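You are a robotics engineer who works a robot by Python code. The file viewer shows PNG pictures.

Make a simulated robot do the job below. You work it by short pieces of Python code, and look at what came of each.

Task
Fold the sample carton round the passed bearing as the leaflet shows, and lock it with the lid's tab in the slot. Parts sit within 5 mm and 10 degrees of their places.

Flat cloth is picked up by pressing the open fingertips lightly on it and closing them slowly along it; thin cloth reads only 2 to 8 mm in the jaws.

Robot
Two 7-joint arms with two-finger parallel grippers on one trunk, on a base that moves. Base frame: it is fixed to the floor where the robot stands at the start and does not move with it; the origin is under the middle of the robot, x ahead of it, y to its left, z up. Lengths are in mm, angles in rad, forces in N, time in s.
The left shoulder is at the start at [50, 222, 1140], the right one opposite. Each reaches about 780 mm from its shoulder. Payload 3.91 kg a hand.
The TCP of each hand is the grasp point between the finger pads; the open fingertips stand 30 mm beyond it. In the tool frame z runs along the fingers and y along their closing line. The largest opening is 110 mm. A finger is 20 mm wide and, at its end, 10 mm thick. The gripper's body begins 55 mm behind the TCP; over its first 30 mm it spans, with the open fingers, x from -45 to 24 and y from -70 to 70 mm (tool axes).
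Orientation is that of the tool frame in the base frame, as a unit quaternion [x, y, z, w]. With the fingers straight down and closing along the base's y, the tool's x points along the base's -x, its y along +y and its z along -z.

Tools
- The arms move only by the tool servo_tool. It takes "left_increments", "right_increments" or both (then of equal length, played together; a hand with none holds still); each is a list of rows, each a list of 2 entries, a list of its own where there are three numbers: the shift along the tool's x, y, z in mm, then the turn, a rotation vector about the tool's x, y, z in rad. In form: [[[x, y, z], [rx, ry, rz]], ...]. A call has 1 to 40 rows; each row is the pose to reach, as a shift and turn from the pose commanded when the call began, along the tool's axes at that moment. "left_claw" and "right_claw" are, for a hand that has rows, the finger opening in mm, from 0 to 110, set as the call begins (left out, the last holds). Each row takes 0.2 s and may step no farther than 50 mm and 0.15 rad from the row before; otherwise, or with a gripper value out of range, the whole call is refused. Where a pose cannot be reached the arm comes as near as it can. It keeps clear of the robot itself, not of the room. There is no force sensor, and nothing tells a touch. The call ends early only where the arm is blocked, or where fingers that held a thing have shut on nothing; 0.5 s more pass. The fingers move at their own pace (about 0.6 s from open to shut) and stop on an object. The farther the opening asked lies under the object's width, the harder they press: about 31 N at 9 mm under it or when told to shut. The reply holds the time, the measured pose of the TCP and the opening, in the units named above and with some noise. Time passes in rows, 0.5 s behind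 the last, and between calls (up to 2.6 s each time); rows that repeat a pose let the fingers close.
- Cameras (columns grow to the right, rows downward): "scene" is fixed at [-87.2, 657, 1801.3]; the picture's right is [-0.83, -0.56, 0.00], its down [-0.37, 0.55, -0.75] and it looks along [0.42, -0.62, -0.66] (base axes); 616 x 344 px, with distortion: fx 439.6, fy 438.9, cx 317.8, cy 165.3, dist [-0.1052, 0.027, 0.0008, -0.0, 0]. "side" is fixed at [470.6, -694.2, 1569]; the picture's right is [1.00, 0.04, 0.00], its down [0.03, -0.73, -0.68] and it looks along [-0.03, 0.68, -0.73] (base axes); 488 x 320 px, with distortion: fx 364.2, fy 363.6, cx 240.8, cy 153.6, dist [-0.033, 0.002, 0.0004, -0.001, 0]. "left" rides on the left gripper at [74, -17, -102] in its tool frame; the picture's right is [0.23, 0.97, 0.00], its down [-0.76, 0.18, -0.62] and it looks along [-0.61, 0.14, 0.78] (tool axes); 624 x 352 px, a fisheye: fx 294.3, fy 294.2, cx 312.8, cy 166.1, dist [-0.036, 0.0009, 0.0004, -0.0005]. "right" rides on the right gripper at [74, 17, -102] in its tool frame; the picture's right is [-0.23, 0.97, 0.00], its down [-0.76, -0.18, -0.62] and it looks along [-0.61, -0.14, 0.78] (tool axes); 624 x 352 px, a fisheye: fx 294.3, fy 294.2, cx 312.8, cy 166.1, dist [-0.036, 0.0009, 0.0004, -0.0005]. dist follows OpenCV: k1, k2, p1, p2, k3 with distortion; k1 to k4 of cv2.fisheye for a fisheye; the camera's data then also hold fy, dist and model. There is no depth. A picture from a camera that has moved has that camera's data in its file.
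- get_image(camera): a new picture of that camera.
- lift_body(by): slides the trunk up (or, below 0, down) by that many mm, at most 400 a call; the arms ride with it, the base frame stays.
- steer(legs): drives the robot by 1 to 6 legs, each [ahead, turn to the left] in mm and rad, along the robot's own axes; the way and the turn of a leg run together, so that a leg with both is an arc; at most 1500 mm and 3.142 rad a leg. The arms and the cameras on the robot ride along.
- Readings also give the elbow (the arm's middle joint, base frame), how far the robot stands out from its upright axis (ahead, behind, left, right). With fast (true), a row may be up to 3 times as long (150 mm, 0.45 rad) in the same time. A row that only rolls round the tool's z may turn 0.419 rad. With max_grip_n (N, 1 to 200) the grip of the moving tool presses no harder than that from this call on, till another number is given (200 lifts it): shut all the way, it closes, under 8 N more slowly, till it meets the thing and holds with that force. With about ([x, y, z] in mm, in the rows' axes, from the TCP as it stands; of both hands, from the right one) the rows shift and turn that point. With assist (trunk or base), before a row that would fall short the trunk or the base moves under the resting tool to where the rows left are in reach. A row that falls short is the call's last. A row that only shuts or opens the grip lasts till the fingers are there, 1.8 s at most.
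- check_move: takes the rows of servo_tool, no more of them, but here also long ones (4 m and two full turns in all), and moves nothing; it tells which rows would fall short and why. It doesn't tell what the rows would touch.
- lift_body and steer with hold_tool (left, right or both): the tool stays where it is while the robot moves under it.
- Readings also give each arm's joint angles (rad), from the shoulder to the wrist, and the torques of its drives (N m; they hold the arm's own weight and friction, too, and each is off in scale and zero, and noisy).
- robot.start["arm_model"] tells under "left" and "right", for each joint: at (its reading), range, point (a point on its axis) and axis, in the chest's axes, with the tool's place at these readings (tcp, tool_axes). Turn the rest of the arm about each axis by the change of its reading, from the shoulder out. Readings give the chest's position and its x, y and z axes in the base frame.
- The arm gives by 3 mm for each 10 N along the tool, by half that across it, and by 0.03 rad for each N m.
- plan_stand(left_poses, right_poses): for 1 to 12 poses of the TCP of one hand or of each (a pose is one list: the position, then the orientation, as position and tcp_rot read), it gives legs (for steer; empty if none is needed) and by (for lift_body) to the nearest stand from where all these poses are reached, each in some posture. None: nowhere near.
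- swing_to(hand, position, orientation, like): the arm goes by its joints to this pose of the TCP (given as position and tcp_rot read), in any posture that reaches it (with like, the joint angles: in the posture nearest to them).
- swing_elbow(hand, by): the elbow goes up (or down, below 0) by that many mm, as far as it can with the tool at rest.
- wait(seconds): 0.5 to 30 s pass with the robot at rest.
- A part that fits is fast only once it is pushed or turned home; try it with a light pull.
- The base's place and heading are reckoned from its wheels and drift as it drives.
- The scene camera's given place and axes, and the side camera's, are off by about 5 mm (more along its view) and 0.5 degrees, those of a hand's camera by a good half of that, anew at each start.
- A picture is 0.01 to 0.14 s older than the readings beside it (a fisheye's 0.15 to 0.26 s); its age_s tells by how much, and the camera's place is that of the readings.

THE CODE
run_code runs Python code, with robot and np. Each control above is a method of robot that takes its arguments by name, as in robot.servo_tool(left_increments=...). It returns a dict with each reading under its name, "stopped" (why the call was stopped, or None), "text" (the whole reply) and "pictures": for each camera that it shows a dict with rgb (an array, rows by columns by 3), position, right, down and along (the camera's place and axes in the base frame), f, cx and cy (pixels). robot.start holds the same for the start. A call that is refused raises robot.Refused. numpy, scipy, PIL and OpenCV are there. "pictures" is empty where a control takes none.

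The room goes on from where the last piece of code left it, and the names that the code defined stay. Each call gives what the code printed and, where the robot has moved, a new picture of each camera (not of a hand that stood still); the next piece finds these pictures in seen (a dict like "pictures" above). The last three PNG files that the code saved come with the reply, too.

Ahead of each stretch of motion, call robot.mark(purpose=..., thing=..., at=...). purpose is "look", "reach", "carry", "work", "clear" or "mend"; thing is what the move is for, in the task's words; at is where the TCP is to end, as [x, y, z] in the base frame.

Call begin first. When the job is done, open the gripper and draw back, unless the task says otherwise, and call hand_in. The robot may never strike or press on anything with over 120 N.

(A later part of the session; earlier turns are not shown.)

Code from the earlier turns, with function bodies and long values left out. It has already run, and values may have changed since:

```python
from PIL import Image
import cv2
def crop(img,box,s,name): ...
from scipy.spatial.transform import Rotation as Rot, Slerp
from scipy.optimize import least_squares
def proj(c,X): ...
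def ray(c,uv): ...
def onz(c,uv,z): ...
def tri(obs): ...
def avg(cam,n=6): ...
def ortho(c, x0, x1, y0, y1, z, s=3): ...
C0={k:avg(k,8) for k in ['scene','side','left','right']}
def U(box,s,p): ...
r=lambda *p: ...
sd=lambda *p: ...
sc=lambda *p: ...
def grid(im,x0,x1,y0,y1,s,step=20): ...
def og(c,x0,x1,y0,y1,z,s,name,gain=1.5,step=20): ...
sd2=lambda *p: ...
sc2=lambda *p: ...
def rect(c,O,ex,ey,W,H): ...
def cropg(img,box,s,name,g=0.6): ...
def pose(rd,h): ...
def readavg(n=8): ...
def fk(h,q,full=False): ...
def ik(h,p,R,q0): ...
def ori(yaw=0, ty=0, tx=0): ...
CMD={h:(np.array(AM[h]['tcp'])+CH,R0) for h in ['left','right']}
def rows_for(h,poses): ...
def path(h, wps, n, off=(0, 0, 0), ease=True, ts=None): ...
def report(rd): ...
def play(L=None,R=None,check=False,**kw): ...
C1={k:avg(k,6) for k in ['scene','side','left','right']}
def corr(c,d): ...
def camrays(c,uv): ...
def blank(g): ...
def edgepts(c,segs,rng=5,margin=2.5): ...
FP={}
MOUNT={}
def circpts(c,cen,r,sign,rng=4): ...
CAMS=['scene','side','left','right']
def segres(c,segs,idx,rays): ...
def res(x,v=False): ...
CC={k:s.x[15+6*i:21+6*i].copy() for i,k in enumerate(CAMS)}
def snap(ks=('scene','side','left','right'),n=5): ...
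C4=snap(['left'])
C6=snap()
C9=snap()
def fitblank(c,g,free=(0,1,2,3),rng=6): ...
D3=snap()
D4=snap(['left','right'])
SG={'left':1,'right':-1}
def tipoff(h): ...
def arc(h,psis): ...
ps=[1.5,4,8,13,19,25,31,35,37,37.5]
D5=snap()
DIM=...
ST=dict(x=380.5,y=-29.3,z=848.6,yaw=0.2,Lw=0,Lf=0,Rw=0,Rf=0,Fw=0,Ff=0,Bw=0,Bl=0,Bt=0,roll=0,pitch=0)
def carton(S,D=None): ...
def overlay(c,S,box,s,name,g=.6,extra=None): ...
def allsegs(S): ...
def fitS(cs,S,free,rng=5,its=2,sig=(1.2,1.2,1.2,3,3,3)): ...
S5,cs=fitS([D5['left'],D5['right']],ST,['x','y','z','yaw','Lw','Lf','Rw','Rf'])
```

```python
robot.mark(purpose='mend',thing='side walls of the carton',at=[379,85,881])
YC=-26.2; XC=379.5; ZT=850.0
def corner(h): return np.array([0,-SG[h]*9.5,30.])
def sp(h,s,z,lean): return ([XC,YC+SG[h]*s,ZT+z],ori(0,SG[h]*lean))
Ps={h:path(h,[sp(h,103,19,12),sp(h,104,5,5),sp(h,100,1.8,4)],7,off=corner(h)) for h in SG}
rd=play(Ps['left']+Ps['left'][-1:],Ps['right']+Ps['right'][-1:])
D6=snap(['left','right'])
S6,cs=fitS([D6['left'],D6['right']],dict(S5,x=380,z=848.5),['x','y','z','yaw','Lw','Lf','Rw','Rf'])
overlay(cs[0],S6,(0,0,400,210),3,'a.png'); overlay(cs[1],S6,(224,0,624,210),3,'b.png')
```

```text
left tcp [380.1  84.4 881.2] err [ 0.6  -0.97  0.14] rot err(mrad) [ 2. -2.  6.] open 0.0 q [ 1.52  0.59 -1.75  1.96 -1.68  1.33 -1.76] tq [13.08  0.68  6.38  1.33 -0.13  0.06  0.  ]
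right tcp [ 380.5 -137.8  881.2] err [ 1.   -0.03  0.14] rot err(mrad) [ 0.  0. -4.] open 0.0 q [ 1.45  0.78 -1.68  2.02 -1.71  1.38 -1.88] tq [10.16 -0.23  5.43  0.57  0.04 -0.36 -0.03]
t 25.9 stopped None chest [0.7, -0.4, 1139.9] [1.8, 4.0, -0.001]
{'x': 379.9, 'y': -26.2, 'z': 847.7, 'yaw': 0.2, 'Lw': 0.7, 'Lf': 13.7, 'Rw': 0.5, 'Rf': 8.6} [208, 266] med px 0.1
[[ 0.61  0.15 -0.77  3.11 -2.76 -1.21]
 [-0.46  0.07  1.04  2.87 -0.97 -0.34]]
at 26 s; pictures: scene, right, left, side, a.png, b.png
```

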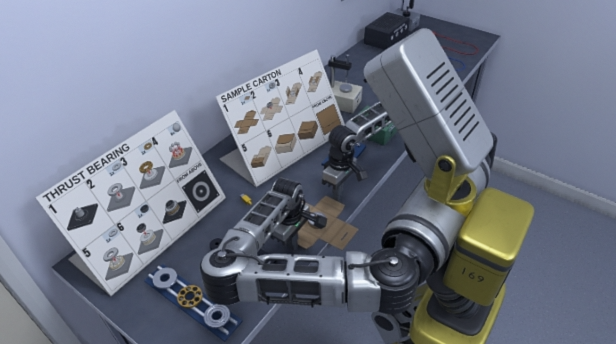

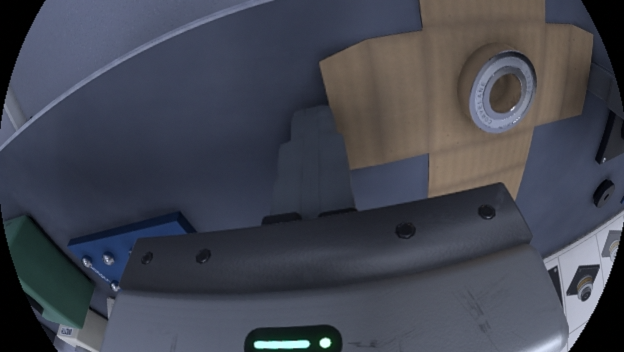

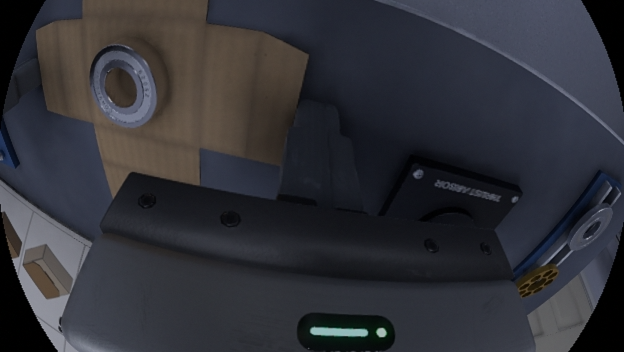

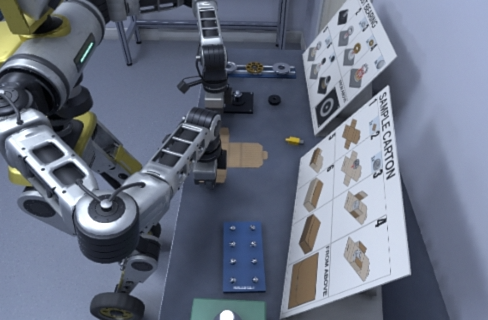

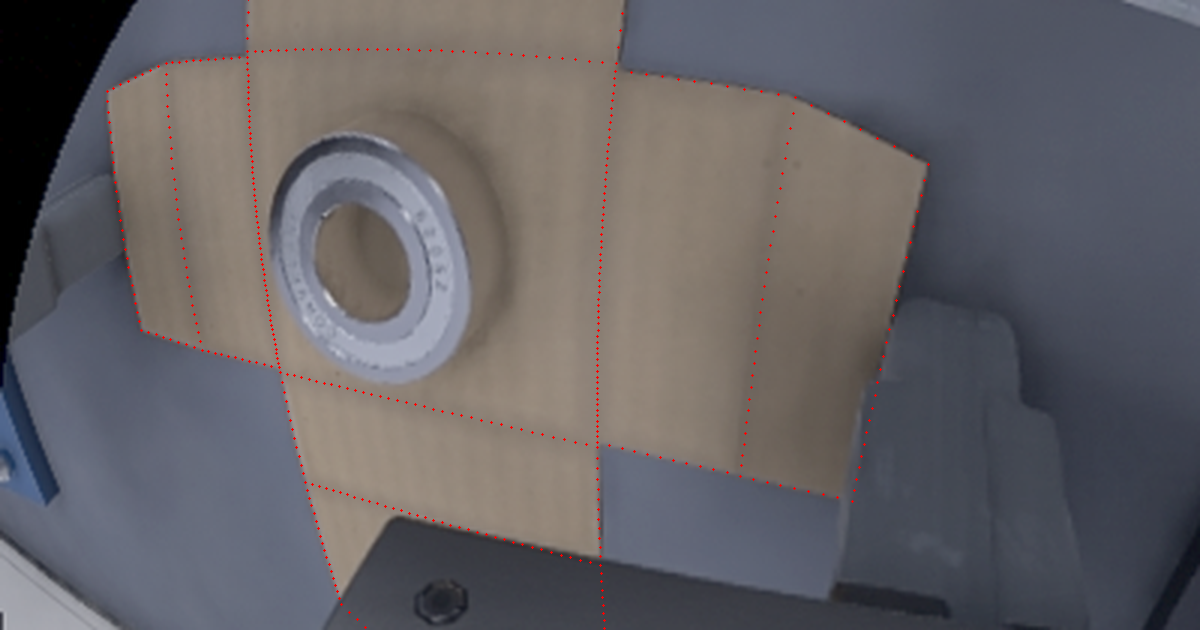

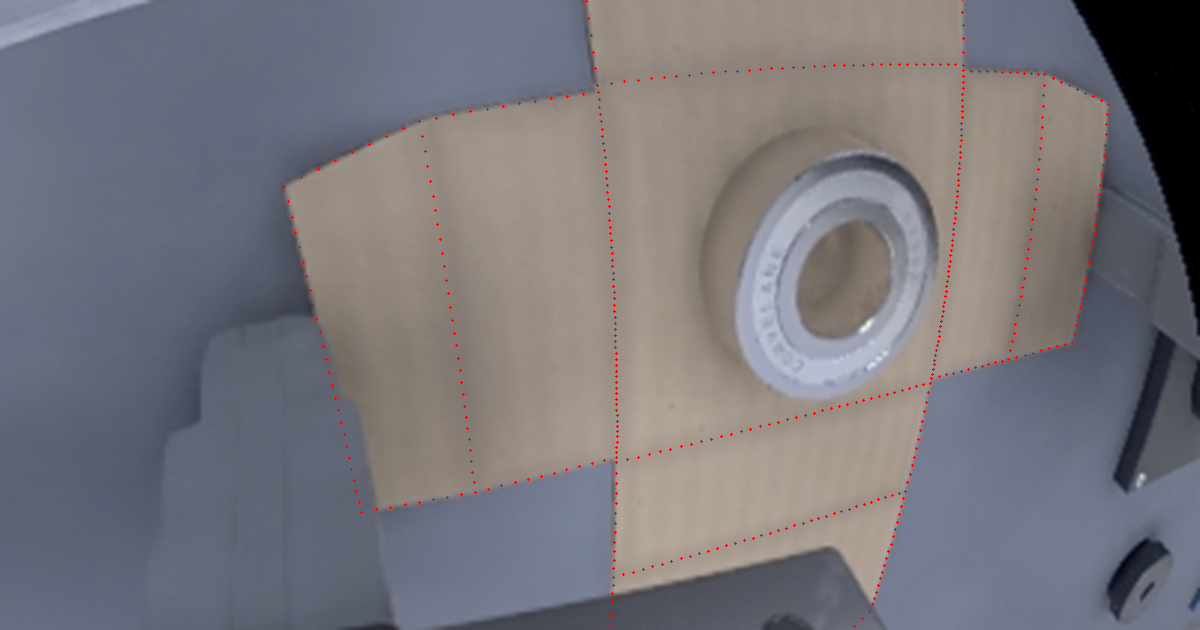

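```python
robot.mark(purpose='work',thing='side walls of the carton',at=[379.5,38,896])
W=[(97.8,2.6,6),(96.3,5.6,14),(94,8.3,23),(91.3,11,30),(87.8,18.8,30),(82,25.5,30),(74.3,28.5,30),(67,27.3,30),(60.5,25.5,30)]
ts=[1.5,3,4.5,6,7.3,8.5,9.7,10.8,12]
Ps={h:path(h,[sp(h,*w) for w in W],14,off=corner(h),ts=ts) for h in SG}
rd=play(Ps['left']+Ps['left'][-1:],Ps['right']+Ps['right'][-1:])
D7=snap(['left','right'])
S7=dict(S6,Lw=60,Rw=60,Lf=30,Rf=30)
overlay(D7['left'],S7,(60,0,400,210),4,'a.png'); overlay(D7['right'],S7,(224,0,564,210),4,'b.png')
```

```text
left tcp [377.5  57.5 898.3] err [-2.   -0.03  1.57] rot err(mrad) [ 4. -3.  5.] open 0.0 q [ 1.37  0.78 -1.61  2.02 -1.59  0.98 -1.95] tq [11.64 -0.68  6.11  1.8   0.06 -0.54  0.1 ]
right tcp [ 378.8 -109.3  896.8] err [-0.7   0.63  0.07] rot err(mrad) [-4.  1.  4.] open 0.0 q [ 1.33  0.95 -1.57  2.04 -1.51  1.01 -2.12] tq [ 9.88  0.42  5.47  0.87  0.13 -0.62 -0.01]
t 29.0 stopped None chest [0.5, 0.2, 1139.8] [1.8, 4.0, -0.001]
at 29 s; pictures: scene, right, left, side, a.png, b.png
```

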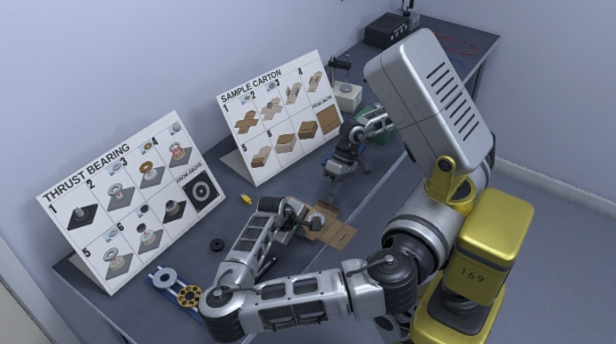

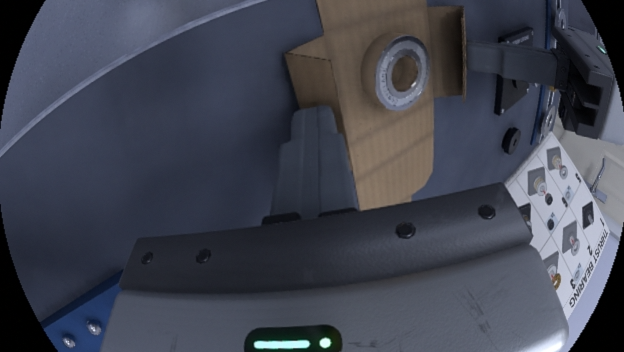

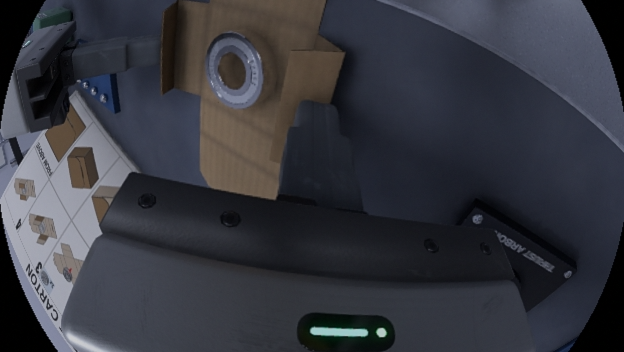

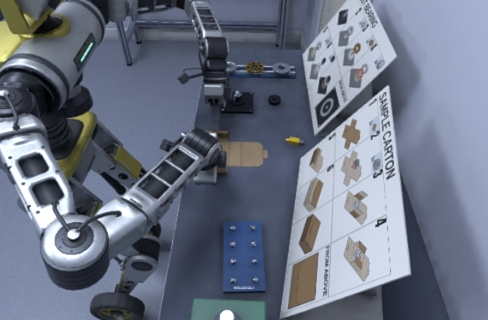

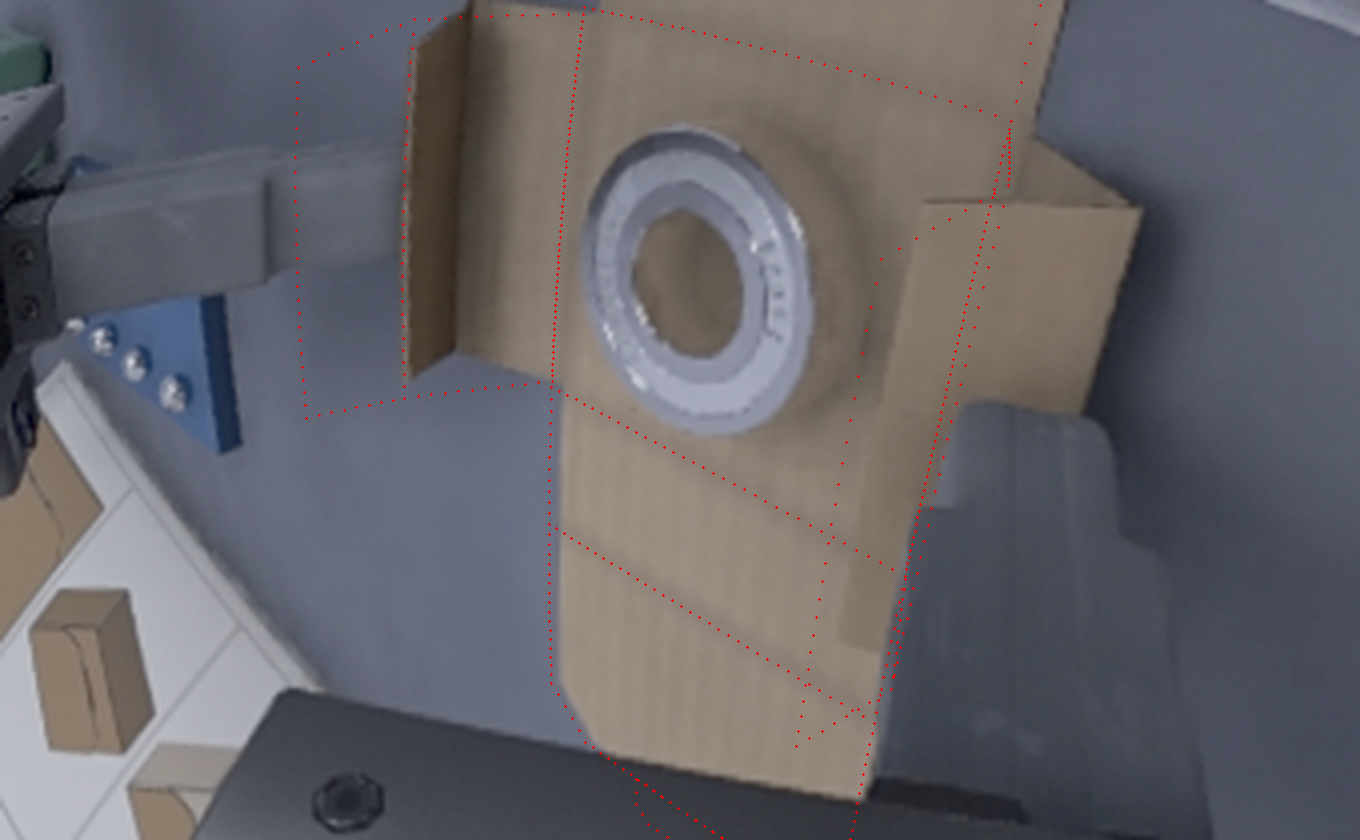

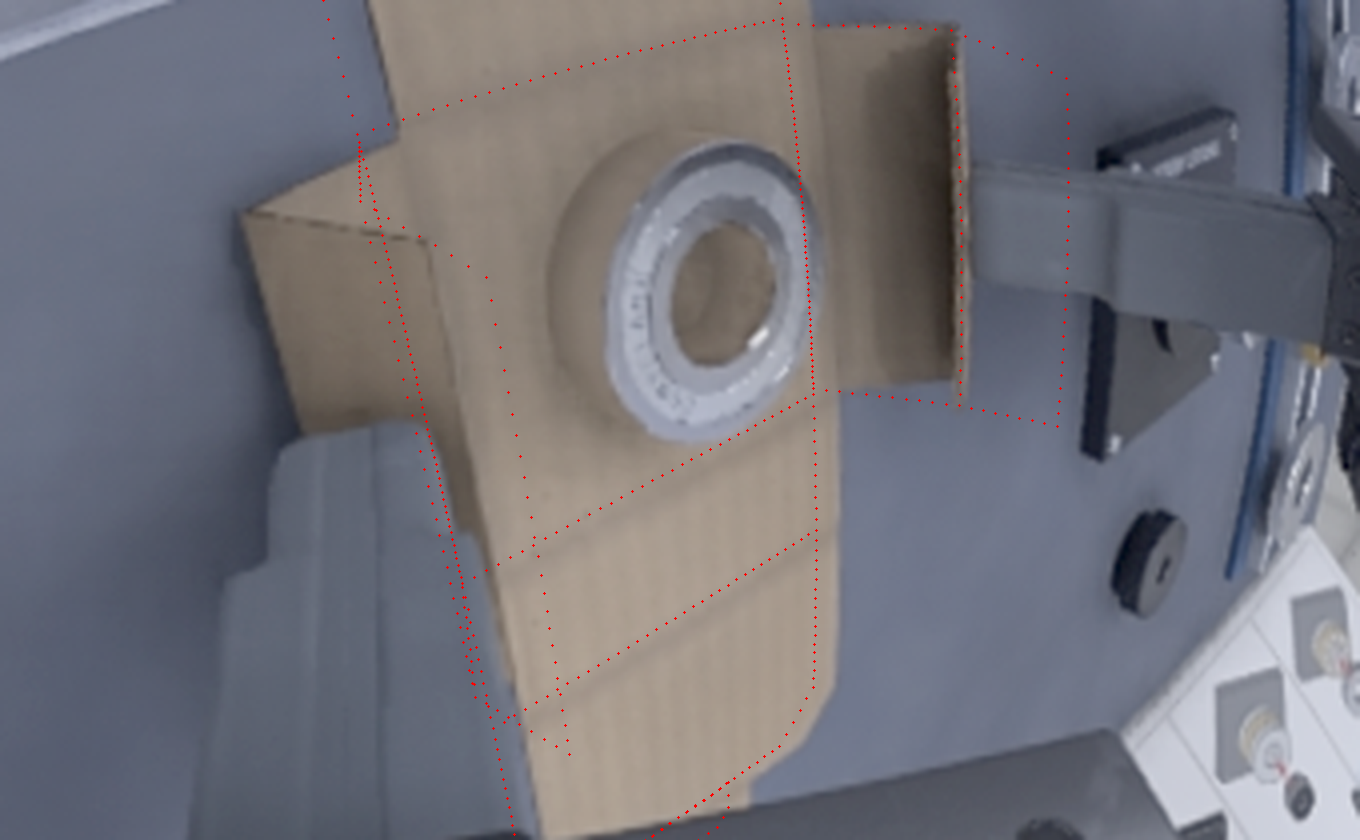

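```python
def fitP(obs,S,free,sig=(1.2,1.2,1.2,3,3,3)):
    # obs: list of (camera,[(panel,vertex,uv)])
    S=dict(S)
    for k in free:
        if k not in S: S[k]=DIM[k]
    x00=np.array([S[k] for k in free],float)
    def f(x):
        P=carton(dict(S,**dict(zip(free,x)))); dd=x[len(free):].reshape(-1,6)
        return np.concatenate([(proj(corr(c,d),[P[a][i] for a,i,u in o])-np.array([u for a,i,u in o])).ravel()/.6 for (c,o),d in zip(obs,dd)]+[(dd/sig).ravel(),(x[:len(free)]-x00)/60])
    s=least_squares(f,np.r_[x00,np.zeros(6*len(obs))],loss='soft_l1',f_scale=2); S.update(zip(free,s.x)); dv=s.x[len(free):].reshape(-1,6)
    print({k:round(float(S[k]),1) for k in free}); print('res',(s.fun[:-len(s.x)]*.6).round(1)); print(dv)
    return S,[corr(c,d) for (c,o),d in zip(obs,dv)]
def ob(c,org,s,l): return (c,[(a,i,U(org,s,(x,y))) for a,i,x,y in l])
o=[ob(D7['left'],(60,0),4,[('Lw',0,1032,135),('Lw',1,1141,208),('Lf',1,923,203),('Lf',2,836,642),('Rw',3,562,385),('Rw',2,458,352),('Rf',2,404,384),('Rf',1,413,46)]),
   ob(D7['right'],(224,0),4,[('Rw',0,398,139),('Rw',1,243,213),('Rf',1,429,241),('Lw',0,814,27),('Lw',1,958,23),('Lw',3,839,390),('Lf',2,962,407)])]
S7,cs=fitP(o,dict(S7,Lw=25,Rw=25,Lf=100,Rf=100),['x','y','z','yaw','Lw','Lf','Rw','Rf'])
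S7,cs=fitS([D7['left'],D7['right']],S7,['x','y','z','yaw','roll','Lw','Lf','Rw','Rf'],rng=3)
overlay(cs[0],S7,(60,0,400,210),4,'a.png'); overlay(cs[1],S7,(224,0,564,210),4,'b.png')
```

```text
{'x': 380.1, 'y': -21.9, 'z': 848.7, 'yaw': 0.1, 'Lw': 37.8, 'Lf': 114.8, 'Rw': 18.8, 'Rf': 106.5}
res [ 0.1 -0.3 -1.4  0.6  0.9 -0.5  0.7  0.5  0.5 -0.2 -3.8  0.3  0.1 -0.3 -0.2  0.   0.6  0.   0.1  0.9 -0.6 -0.8 -1.  -0.   2.   0.  -0.5 -0.6  0.   0.4]
[[ 0.26  1.28 -0.52 -0.58 -1.57 -1.53]
 [-1.43 -0.31  0.04  0.9  -0.83  0.06]]
{'x': 379.5, 'y': -24.0, 'z': 848.7, 'yaw': 0.1, 'roll': -0.3, 'Lw': 47.9, 'Lf': 114.8, 'Rw': 17.8, 'Rf': 105.7} [108, 160] med px 0.12
[[-0.41  0.64 -0.58  0.14 -4.34 -1.97]
 [-3.77 -0.54  0.53  0.08  1.    0.61]]
at 29 s; pictures: a.png, b.png
```

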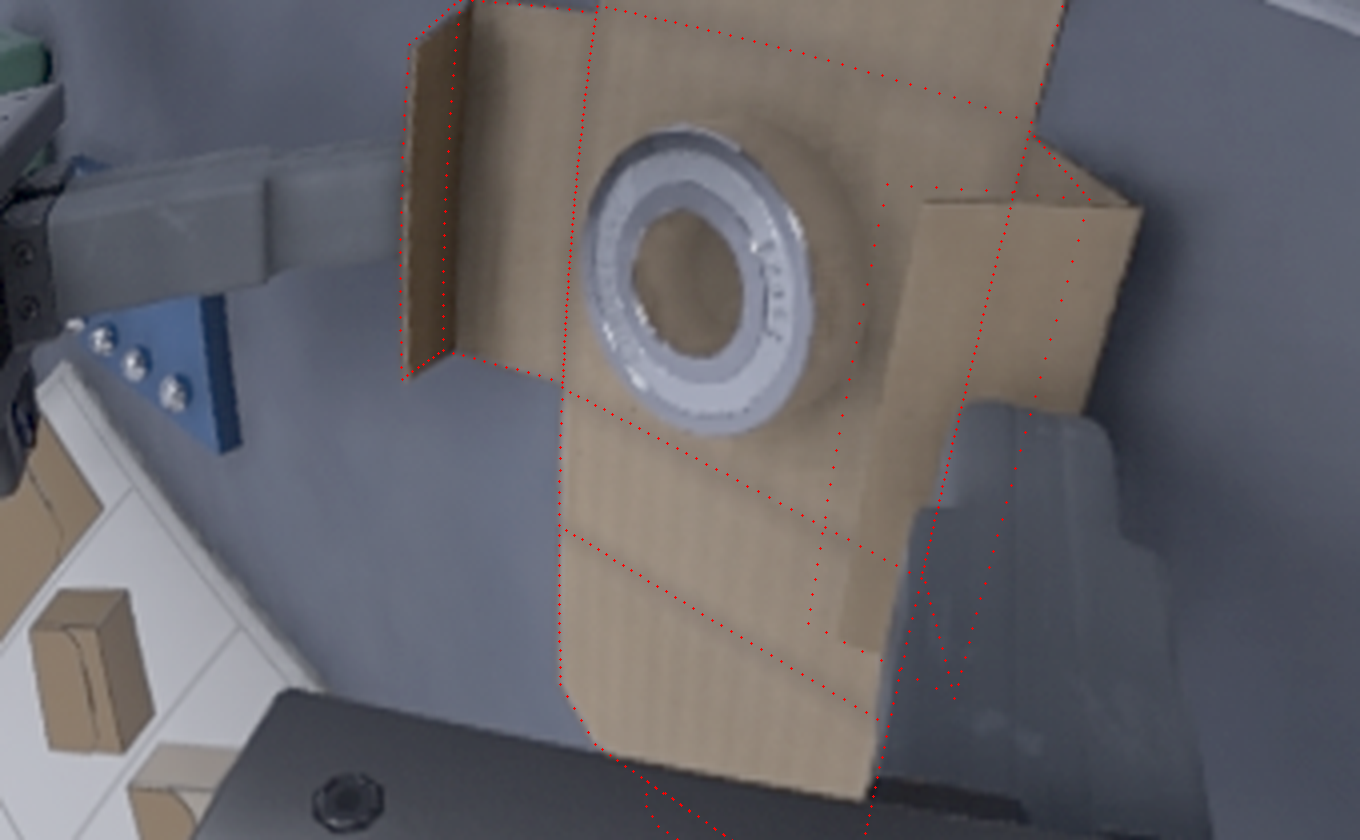

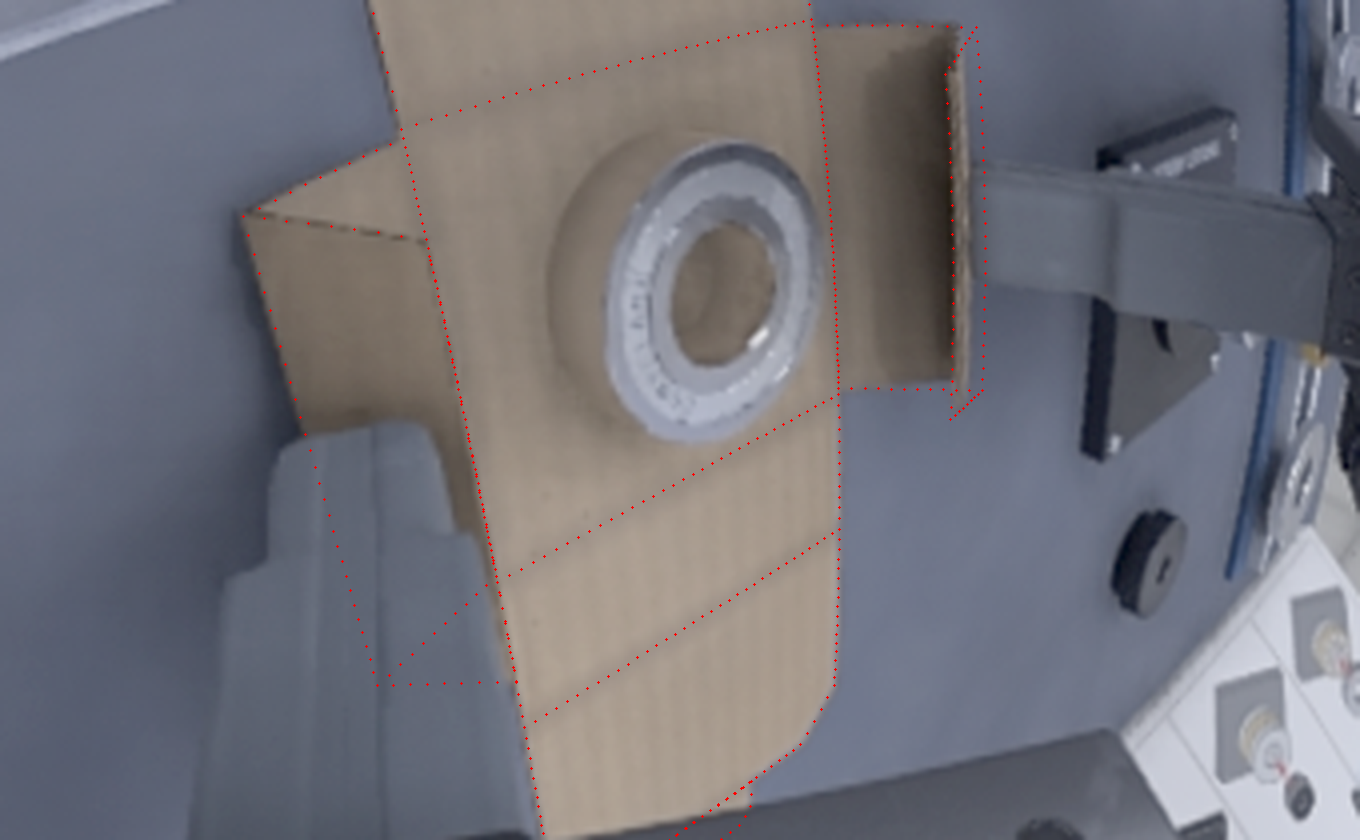

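```python
robot.mark(purpose='mend',thing='side flaps of the carton',at=[379.5,55,918])
YC=-22.8
Ps={h:path(h,[sp(h,62,38,30),sp(h,54,47,30)],4,off=corner(h)) for h in SG}
rd=play(Ps['left']+Ps['left'][-1:],Ps['right']+Ps['right'][-1:])
D8=snap(['left','right'])
S8=dict(S7,y=-22.8,roll=0,Lw=20,Rw=5,Lf=95,Rf=88)
overlay(D8['left'],S8,(100,0,400,210),4,'a.png'); overlay(D8['right'],S8,(224,0,524,210),4,'b.png')
```

```text
left tcp [380.   53.4 919.1] err [ 0.5  -1.03  0.87] rot err(mrad) [-0. -1.  4.] open 0.0 q [ 1.43  0.78 -1.6   2.04 -1.55  1.   -1.93] tq [12.38  0.97  6.62  1.42  0.11 -0.25  0.01]
right tcp [ 379.8 -101.3  919.4] err [ 0.3  -1.27  1.17] rot err(mrad) [-4. -1.  4.] open 0.0 q [ 1.38  0.92 -1.54  2.06 -1.49  1.05 -2.08] tq [10.14  0.52  5.79  1.04  0.18 -0.45  0.02]
t 30.5 stopped None chest [0.6, -0.0, 1139.5] [1.8, 4.0, -0.001]
at 31 s; pictures: scene, right, left, side, a.png, b.png
```

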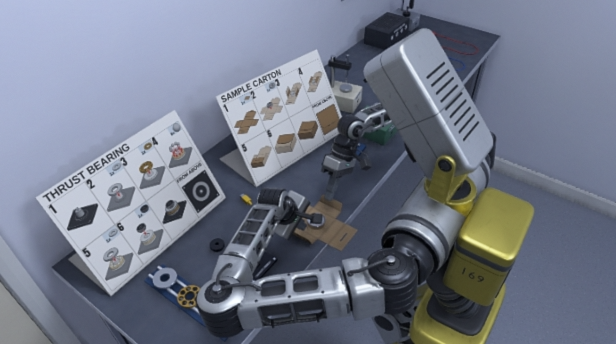

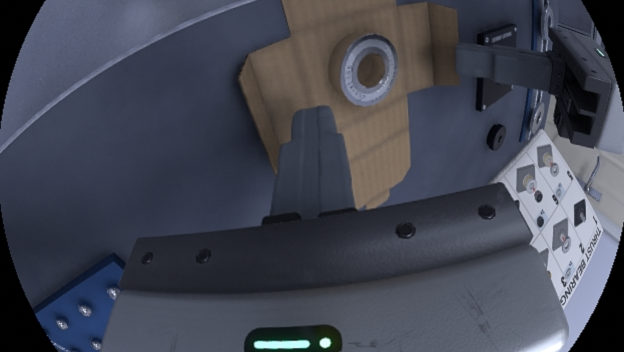

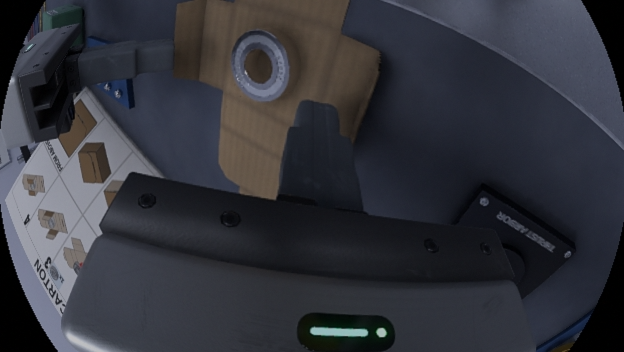

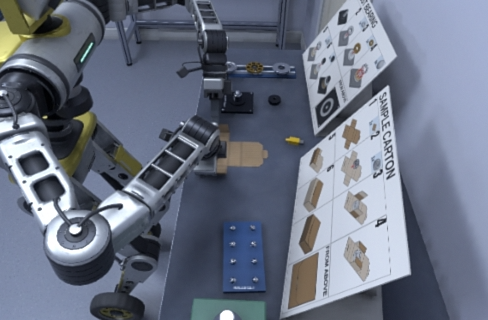

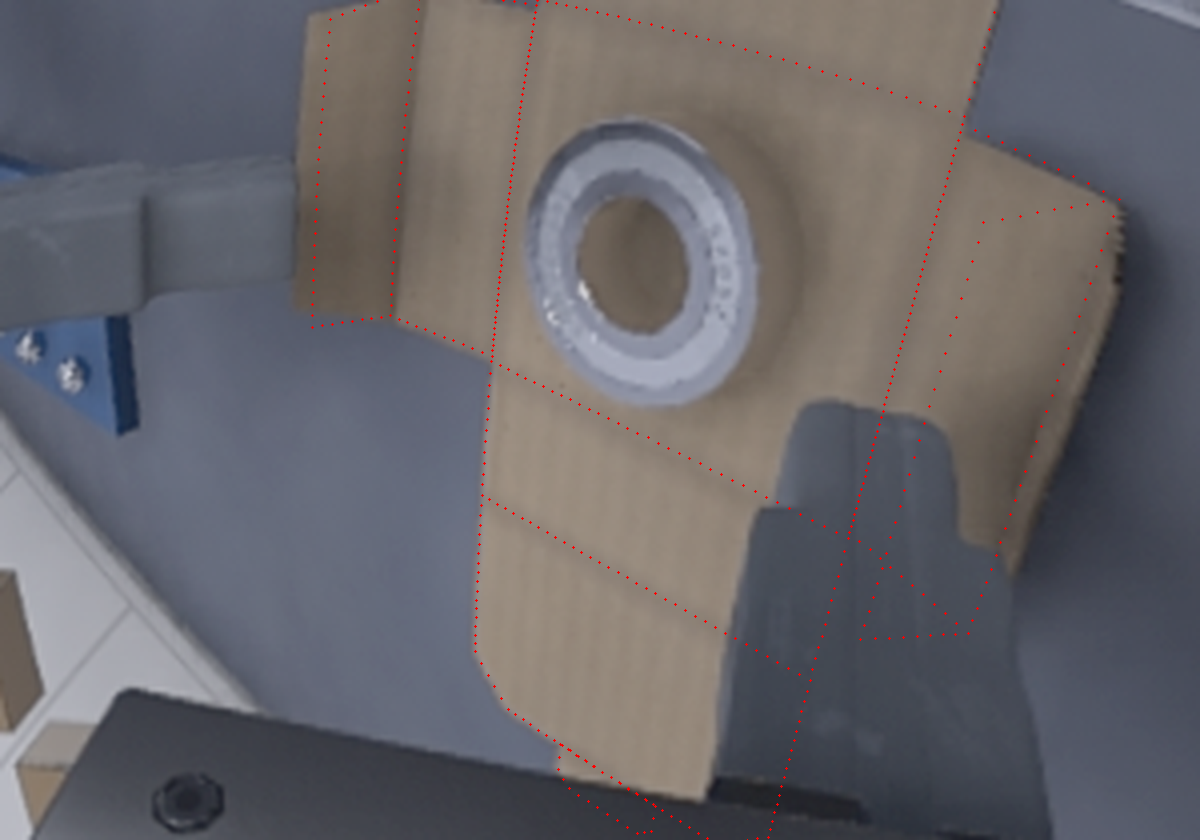

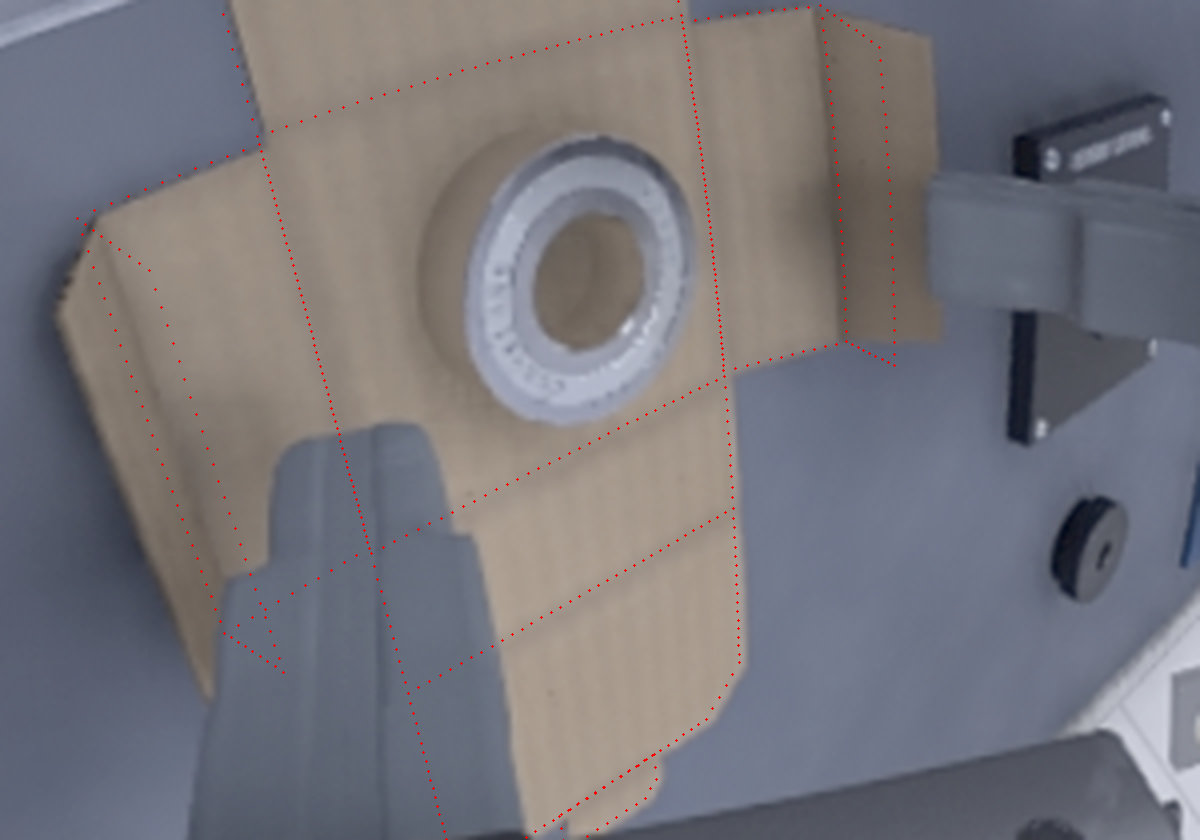

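```python
o=[ob(D8['left'],(100,0),4,[('Lw',0,964,134),('Lw',1,1116,207),('Lf',1,1121,290),('Rw',3,492,358),('Rw',2,396,322),('Rf',2,295,310),('Rf',1,308,16)]),
   ob(D8['right'],(224,0),4,[('Rw',0,265,146),('Rw',1,100,218),('Rf',1,57,320),('Lw',0,691,21),('Lw',1,815,7),('Lw',3,731,375),('Lf',2,943,343),('Lf',1,932,40),('Lw',2,843,342)])]
S8,cs=fitP(o,S8,['x','y','z','yaw','Lw','Lf','Rw','Rf'])
S8b,cs=fitS([D8['left'],D8['right']],S8,['x','y','z','yaw','Lw','Lf','Rw','Rf'],rng=3)
```

```text
{'x': 381.4, 'y': -22.7, 'z': 846.6, 'yaw': 0.0, 'Lw': 16.7, 'Lf': 52.1, 'Rw': 8.9, 'Rf': 46.8}
res [-0.6  0.1  1.3  0.4 -0.1 -0.4  1.8  0.2 -1.  -0.2 -0.8 -0.4 -0.   0.4  1.1  0.4 -1.2  1.  -0.2 -1.4 -1.   1.5  1.2  0.7 -0.9 -0.6  0.1 -1.   0.2 -0.1  0.5
 -0.2]
[[ 0.64  0.76 -1.53 -0.5  -0.94 -0.48]
 [-1.75  0.4   0.67 -1.08 -0.95 -0.28]]
{'x': 379.6, 'y': -21.4, 'z': 848.5, 'yaw': 0.2, 'Lw': 14.0, 'Lf': 61.7, 'Rw': 4.9, 'Rf': 54.7} [137, 193] med px 0.11
[[-0.74  0.81 -3.76  1.33 11.66  2.13]
 [-0.51 -1.06  0.62  0.88  0.04 -2.81]]
at 31 s; pictures: none, as the robot has not moved
```

```python
robot.mark(purpose='reach',thing='side walls of the carton',at=[380,85,888])
YC=-22.3; XC=380
def settle(ks=('left','right'),t=0.5):
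    global rd
    rd=robot.wait(seconds=t); report(rd); o=snap(ks); SET.append((o,rd,dict(CMD))); return o
SET=[]
L=path('left',[sp('left',78,48,30),sp('left',95,36,30),sp('left',86,18,30)],8,off=corner('left'))
R=path('right',[sp('right',80,43,30),sp('right',101,29,30),sp('right',90,13,30)],8,off=corner('right'))
rd=play(L,R); D9=settle()
S9,cs=fitS([D9['left'],D9['right']],dict(S8b,Lf=57,Rf=52,y=-22.3),['x','y','z','yaw','Lw','Lf','Rw','Rf'],rng=5,its=3)
overlay(cs[0],S9,(40,0,400,210),4,'a.png'); overlay(cs[1],S9,(224,0,584,210),4,'b.png')
```

```text
left tcp [379.5  85.9 889.9] err [-0.5  -1.03  0.67] rot err(mrad) [-0.  1.  4.] open 0.0 q [ 1.35  0.87 -1.61  2.03 -1.56  0.97 -2.04] tq [12.28  1.05  6.39  2.22  0.04 -0.25  0.1 ]
right tcp [ 381.7 -134.5  884.3] err [1.7  1.03 0.07] rot err(mrad) [-4.  1.  4.] open 0.0 q [ 1.29  1.01 -1.55  2.03 -1.5   1.   -2.22] tq [ 9.72  1.36  5.56  1.03  0.21 -0.38  0.04]
t 32.6 stopped None chest [0.6, 0.1, 1139.5] [1.8, 4.0, -0.001]
left tcp [379.3  85.7 889.8] err [-0.7  -1.23  0.57] rot err(mrad) [-0.  2.  6.] open 0.0 q [ 1.35  0.87 -1.61  2.03 -1.56  0.97 -2.04] tq [12.31  0.75  6.43  2.05  0.12 -0.19  0.05]
right tcp [ 381.6 -134.6  884.5] err [1.6  0.93 0.27] rot err(mrad) [-4.  1.  4.] open 0.0 q [ 1.29  1.01 -1.55  2.03 -1.5   1.   -2.22] tq [10.09  1.69  5.48  1.17  0.21 -0.35 -0.03]
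t 33.1 stopped None chest [0.6, -0.0, 1139.5] [1.8, 4.0, -0.001]
{'x': 380.7, 'y': -25.2, 'z': 848.7, 'yaw': 0.2, 'Lw': 14.0, 'Lf': 65.4, 'Rw': 3.3, 'Rf': 57.3} [194, 266] med px 0.15
[[ 0.46  0.1  -0.56 -2.44 -1.47  0.27]
 [-3.79  0.42  0.21 -2.29  2.21  0.79]]
at 33 s; pictures: scene, right, left, side, a.png, b.png
```

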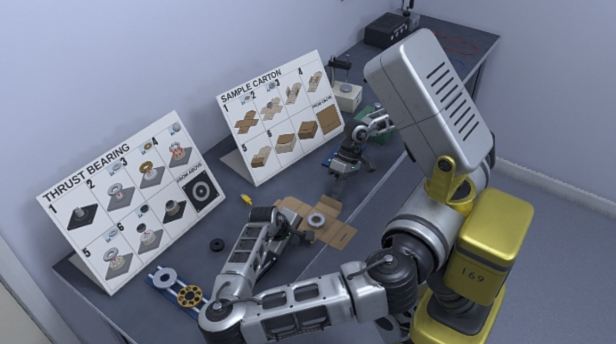

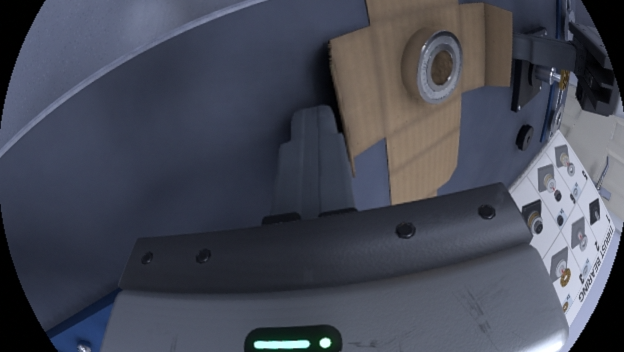

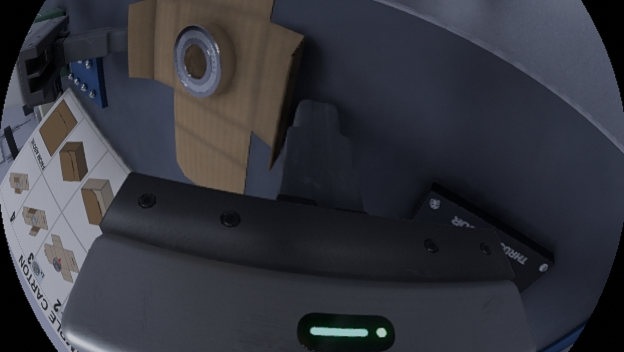

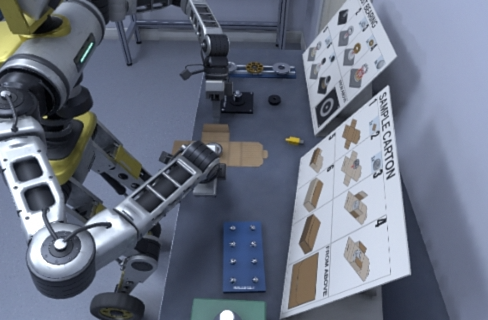

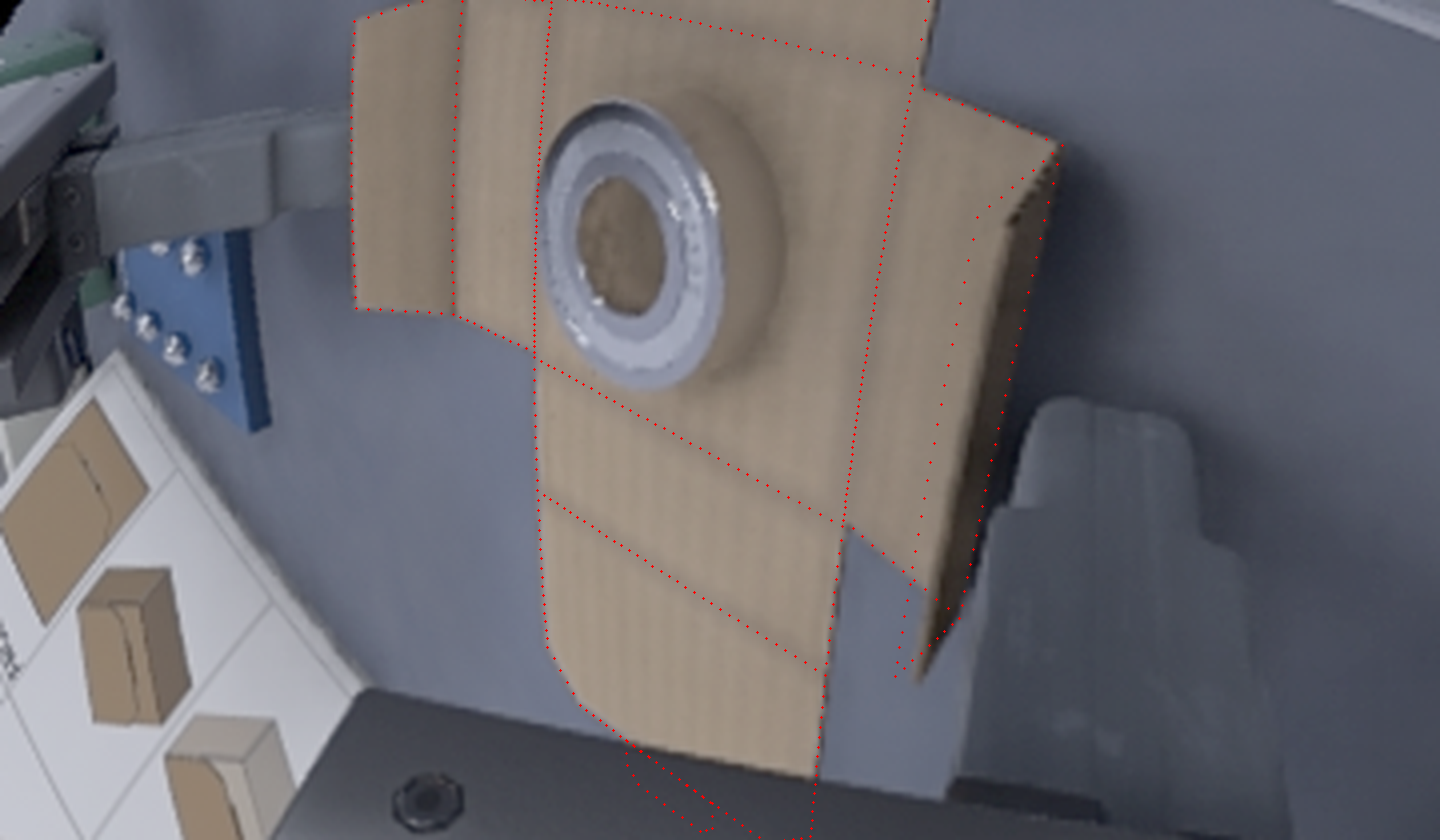

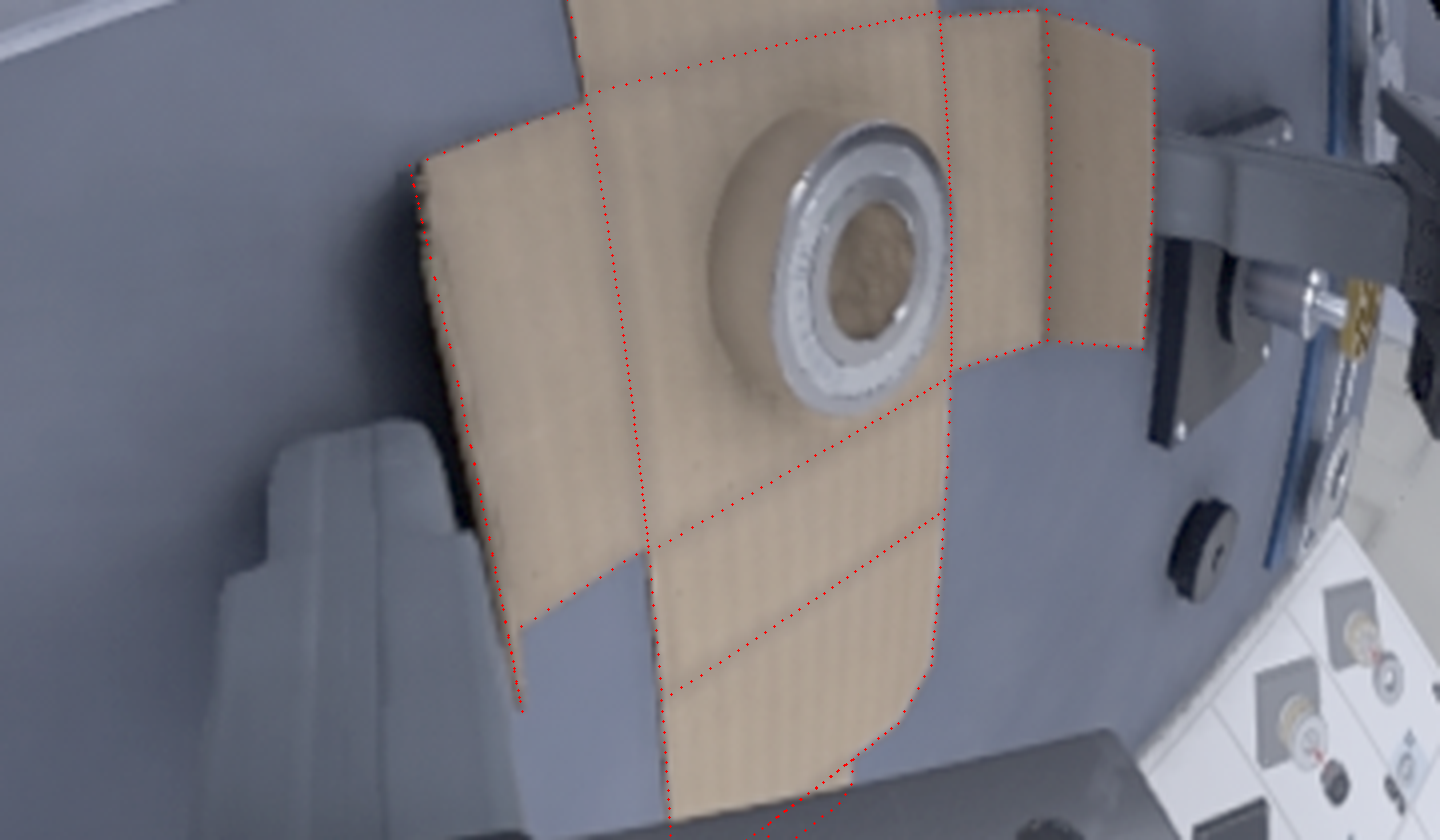

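```python
S0=dict(ST,x=379.5,y=-29.6,z=848.5)
grp=[(S0,['x','y','yaw'],[('left',C0['left']),('right',C0['right']),('right',C9['right']['raw']),('side',C0['side']),('scene',C0['scene']),('left',D3['left']['raw']),('right',D3['right']['raw'])]),
     (S6,['x','y','yaw','Lf','Rf'],[('left',D6['left']['raw']),('right',D6['right']['raw'])]),
     (dict(S9,Lf=60),['x','y','yaw','Lw','Rw','Rf'],[('left',D9['left']['raw']),('right',D9['right']['raw'])])]
data=[]
for gi,(S,fr,vs) in enumerate(grp):
    for k,c in vs:
        import io,contextlib
        with contextlib.redirect_stdout(io.StringIO()): _,c2=fitS([corr(c,CC[k])],S,[],rng=5)
        e=edgepts(c2[0],allsegs(S),2.5); data.append((gi,k,c,np.array([i for i,u in e]),camrays(c,[u for i,u in e])))
dk=['hx','hy','b','sw','sf','bf','ff','ll','tl','wt','wc','ch']
def unpack(x):
    cc={k:x[6*i:6*i+6] for i,k in enumerate(CAMS)}; dm=dict(zip(dk,x[24:24+len(dk)])); dm['w']=dm['hy']; j=24+len(dk); tz=x[j]; j+=1; Ss=[]
    for S,fr,vs in grp: Ss.append(dict(S,z=850.8,**dm,**dict(zip(fr,x[j:j+len(fr)])))); j+=len(fr)
    return cc,dm,tz,Ss,x[j:].reshape(-1,6)
def res2(x):
    cc,dm,tz,Ss,vn=unpack(x); sg=[allsegs(S) for S in Ss]; r=[(vn/np.array([.9,.9,.9,2,2,2])).ravel(),[(dm[k]-DIM[k])/1.5 for k in dk],[tz/1.5]]
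    for (gi,k,c,idx,ry),d in zip(data,vn): r.append(segres(corr(c,cc[k]+d),sg[gi],idx,ry)/.8)
    for k in CAMS: r.append(cc[k]/(np.array([4,4,7,7,7,7]) if k in('scene','side') else np.array([2,2,3,4,4,4])))
    for h in FP: r.append((proj(corr(MOUNT[h],cc[h]),[X+[0,0,tz] for u,X in FP[h]])-np.array([u for u,X in FP[h]])).ravel()/.8)
    return np.concatenate(r)
x0=np.r_[np.concatenate([CC[k] for k in CAMS]),[DIM[k] for k in dk],0,[S[k] for S,fr,vs in grp for k in fr],np.zeros(6*len(data))]
s2=least_squares(res2,x0,loss='soft_l1',f_scale=1.5); cc,dm,tz,Ss,vn=unpack(s2.x)
print(cc); print({k:round(v,2) for k,v in dm.items()},tz); print([{k:round(S[k],1) for k in g[1]} for S,g in zip(Ss,grp)]); print(vn)
for h in SG:
    p,R=pose(rd,h); print(h,R.inv().apply(D9[h]['raw']['position']-p),CMD[h][1].inv().apply(D9[h]['raw']['position']-CMD[h][0]))
```

```text
{'scene': array([-0.34,  0.34, -3.03,  1.21,  0.97, -4.48]), 'side': array([ 1.25,  0.46,  6.03, -2.35,  7.83, -7.37]), 'left': array([-0.43,  2.83, -2.56, -2.88, -1.4 ,  0.95]), 'right': array([-1.34, -0.44, -1.5 , -3.28,  0.73, -0.42])}
{'hx': np.float64(41.32), 'hy': np.float64(45.06), 'b': np.float64(38.46), 'sw': np.float64(31.26), 'sf': np.float64(23.75), 'bf': np.float64(33.61), 'ff': np.float64(40.26), 'll': np.float64(56.44), 'tl': np.float64(13.11), 'wt': np.float64(15.13), 'wc': np.float64(32.94), 'ch': np.float64(11.99), 'w': np.float64(45.06)} -2.2914173022544526
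[{'x': np.float64(380.4), 'y': np.float64(-29.9), 'yaw': np.float64(0.2)}, {'x': np.float64(380.2), 'y': np.float64(-25.9), 'yaw': np.float64(0.2), 'Lf': np.float64(13.7), 'Rf': np.float64(8.3)}, {'x': np.float64(381.3), 'y': np.float64(-23.3), 'yaw': np.float64(0.1), 'Lw': np.float64(12.8), 'Rw': np.float64(3.2), 'Rf': np.float64(57.6)}]
[[ 0.15  0.17  0.13 -0.41  0.39 -0.08]
 [ 0.55  0.35  1.04 -1.3   0.66  0.11]
 [ 0.12  0.14  0.23 -0.28 -0.87  1.39]
 [ 0.06  0.02  0.09 -0.19  0.52 -0.5 ]
 [-0.02  0.02 -0.05  0.1   0.08 -0.34]
 [-0.13 -0.35 -0.58  0.84 -0.17 -0.6 ]
 [-0.64 -0.71 -0.35  0.79  0.29 -0.03]
 [ 0.2   0.48 -1.08  1.1  -0.05 -0.12]
 [-0.12  0.67 -0.37  1.27 -0.65 -0.12]
 [ 0.37  0.37  0.22 -2.78  0.21  0.95]
 [-0.71 -0.25  0.02 -1.56  0.24 -0.84]]
left [  73.15  -17.73 -100.5 ] [  73.9   -19.47 -100.27]
right [  74.84   18.23 -101.61] [  73.     19.28 -101.53]
at 33 s; pictures: none, as the robot has not moved
```

```python
CC={k:v.copy() for k,v in cc.items()}
DIM.update(hx=39.8,hy=45.05,w=45.05,b=38.45,sw=31.3,sf=23.75,bf=33.6,ff=41.8,ll=58.0,tl=13.1)
YC=-23.3; XC=380.5
e2=lambda a:np.array([np.cos(np.radians(a)),np.sin(np.radians(a))])
def wallpt(th,ph,a=10,lean=30,press=0.8):
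    ab=min(th+ph,180-lean); p=np.array([45,.5])+31.3*e2(th)+a*e2(ab)+(0.8-press)*e2(ab-90); return (p[0],p[1],lean)
robot.mark(purpose='work',thing='side walls of the carton',at=[380.5,35,908])
Ps={}
for h,t0,p0 in [('left',13,60),('right',3,57)]:
    W=[wallpt(t0+1,p0),wallpt(t0+10,p0+7),wallpt(40,71),wallpt(58,73),wallpt(76,73),wallpt(92,73,press=1.8)]
    print(np.array(W))
    Ps[h]=path(h,[sp(h,*w) for w in W],12,off=corner(h),ts=[2,3.5,5.5,7.3,9,10.6])
rd=play(Ps['left'],Ps['right']); E1=settle()
S10=dict(S9,x=381.3,y=-23.3,z=850.8,Lw=90,Rw=90,Lf=62,Rf=62)
overlay(E1['left'],S10,(100,0,400,210),4,'a.png'); overlay(E1['right'],S10,(224,0,524,210),4,'b.png')
```

```text
[[78.13 17.68 30.  ]
 [73.81 22.73 30.  ]
 [65.39 29.96 30.  ]
 [55.03 34.59 30.  ]
 [44.   36.02 30.  ]
 [34.75 35.91 30.  ]]
[[81.07 11.43 30.  ]
 [77.75 17.28 30.  ]
 [65.39 29.96 30.  ]
 [55.03 34.59 30.  ]
 [44.   36.02 30.  ]
 [34.75 35.91 30.  ]]
left tcp [380.1  33.6 909.7] err [-0.4  -1.07  2.55] rot err(mrad) [-2. -5.  5.] open 0.0 q [ 1.41  0.71 -1.61  2.   -1.59  0.98 -1.88] tq [11.11  0.02  4.99  1.49  0.05  0.04  0.08]
right tcp [381.1 -81.4 909.8] err [ 0.6  -0.13  2.65] rot err(mrad) [-4. -1.  4.] open 0.0 q [ 1.36  0.86 -1.55  2.04 -1.54  1.03 -2.03] tq [ 9.35  0.32  4.93  0.52  0.01 -0.41 -0.04]
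t 35.9 stopped None chest [0.1, -0.0, 1140.1] [1.8, 4.0, -0.001]
left tcp [380.1  33.5 909.7] err [-0.4  -1.17  2.55] rot err(mrad) [-2. -5.  5.] open 0.0 q [ 1.41  0.71 -1.61  2.   -1.59  0.98 -1.88] tq [11.41  0.27  5.14  1.82  0.11  0.05  0.02]
right tcp [381.1 -81.3 909.7] err [ 0.6  -0.03  2.55] rot err(mrad) [-2. -1.  4.] open 0.0 q [ 1.36  0.86 -1.55  2.04 -1.54  1.03 -2.03] tq [ 9.57  1.14  4.8   0.64  0.07 -0.34  0.02]
t 36.4 stopped None chest [0.1, -0.0, 1140.0] [1.8, 4.0, -0.001]
at 36 s; pictures: scene, right, left, side, a.png, b.png
```

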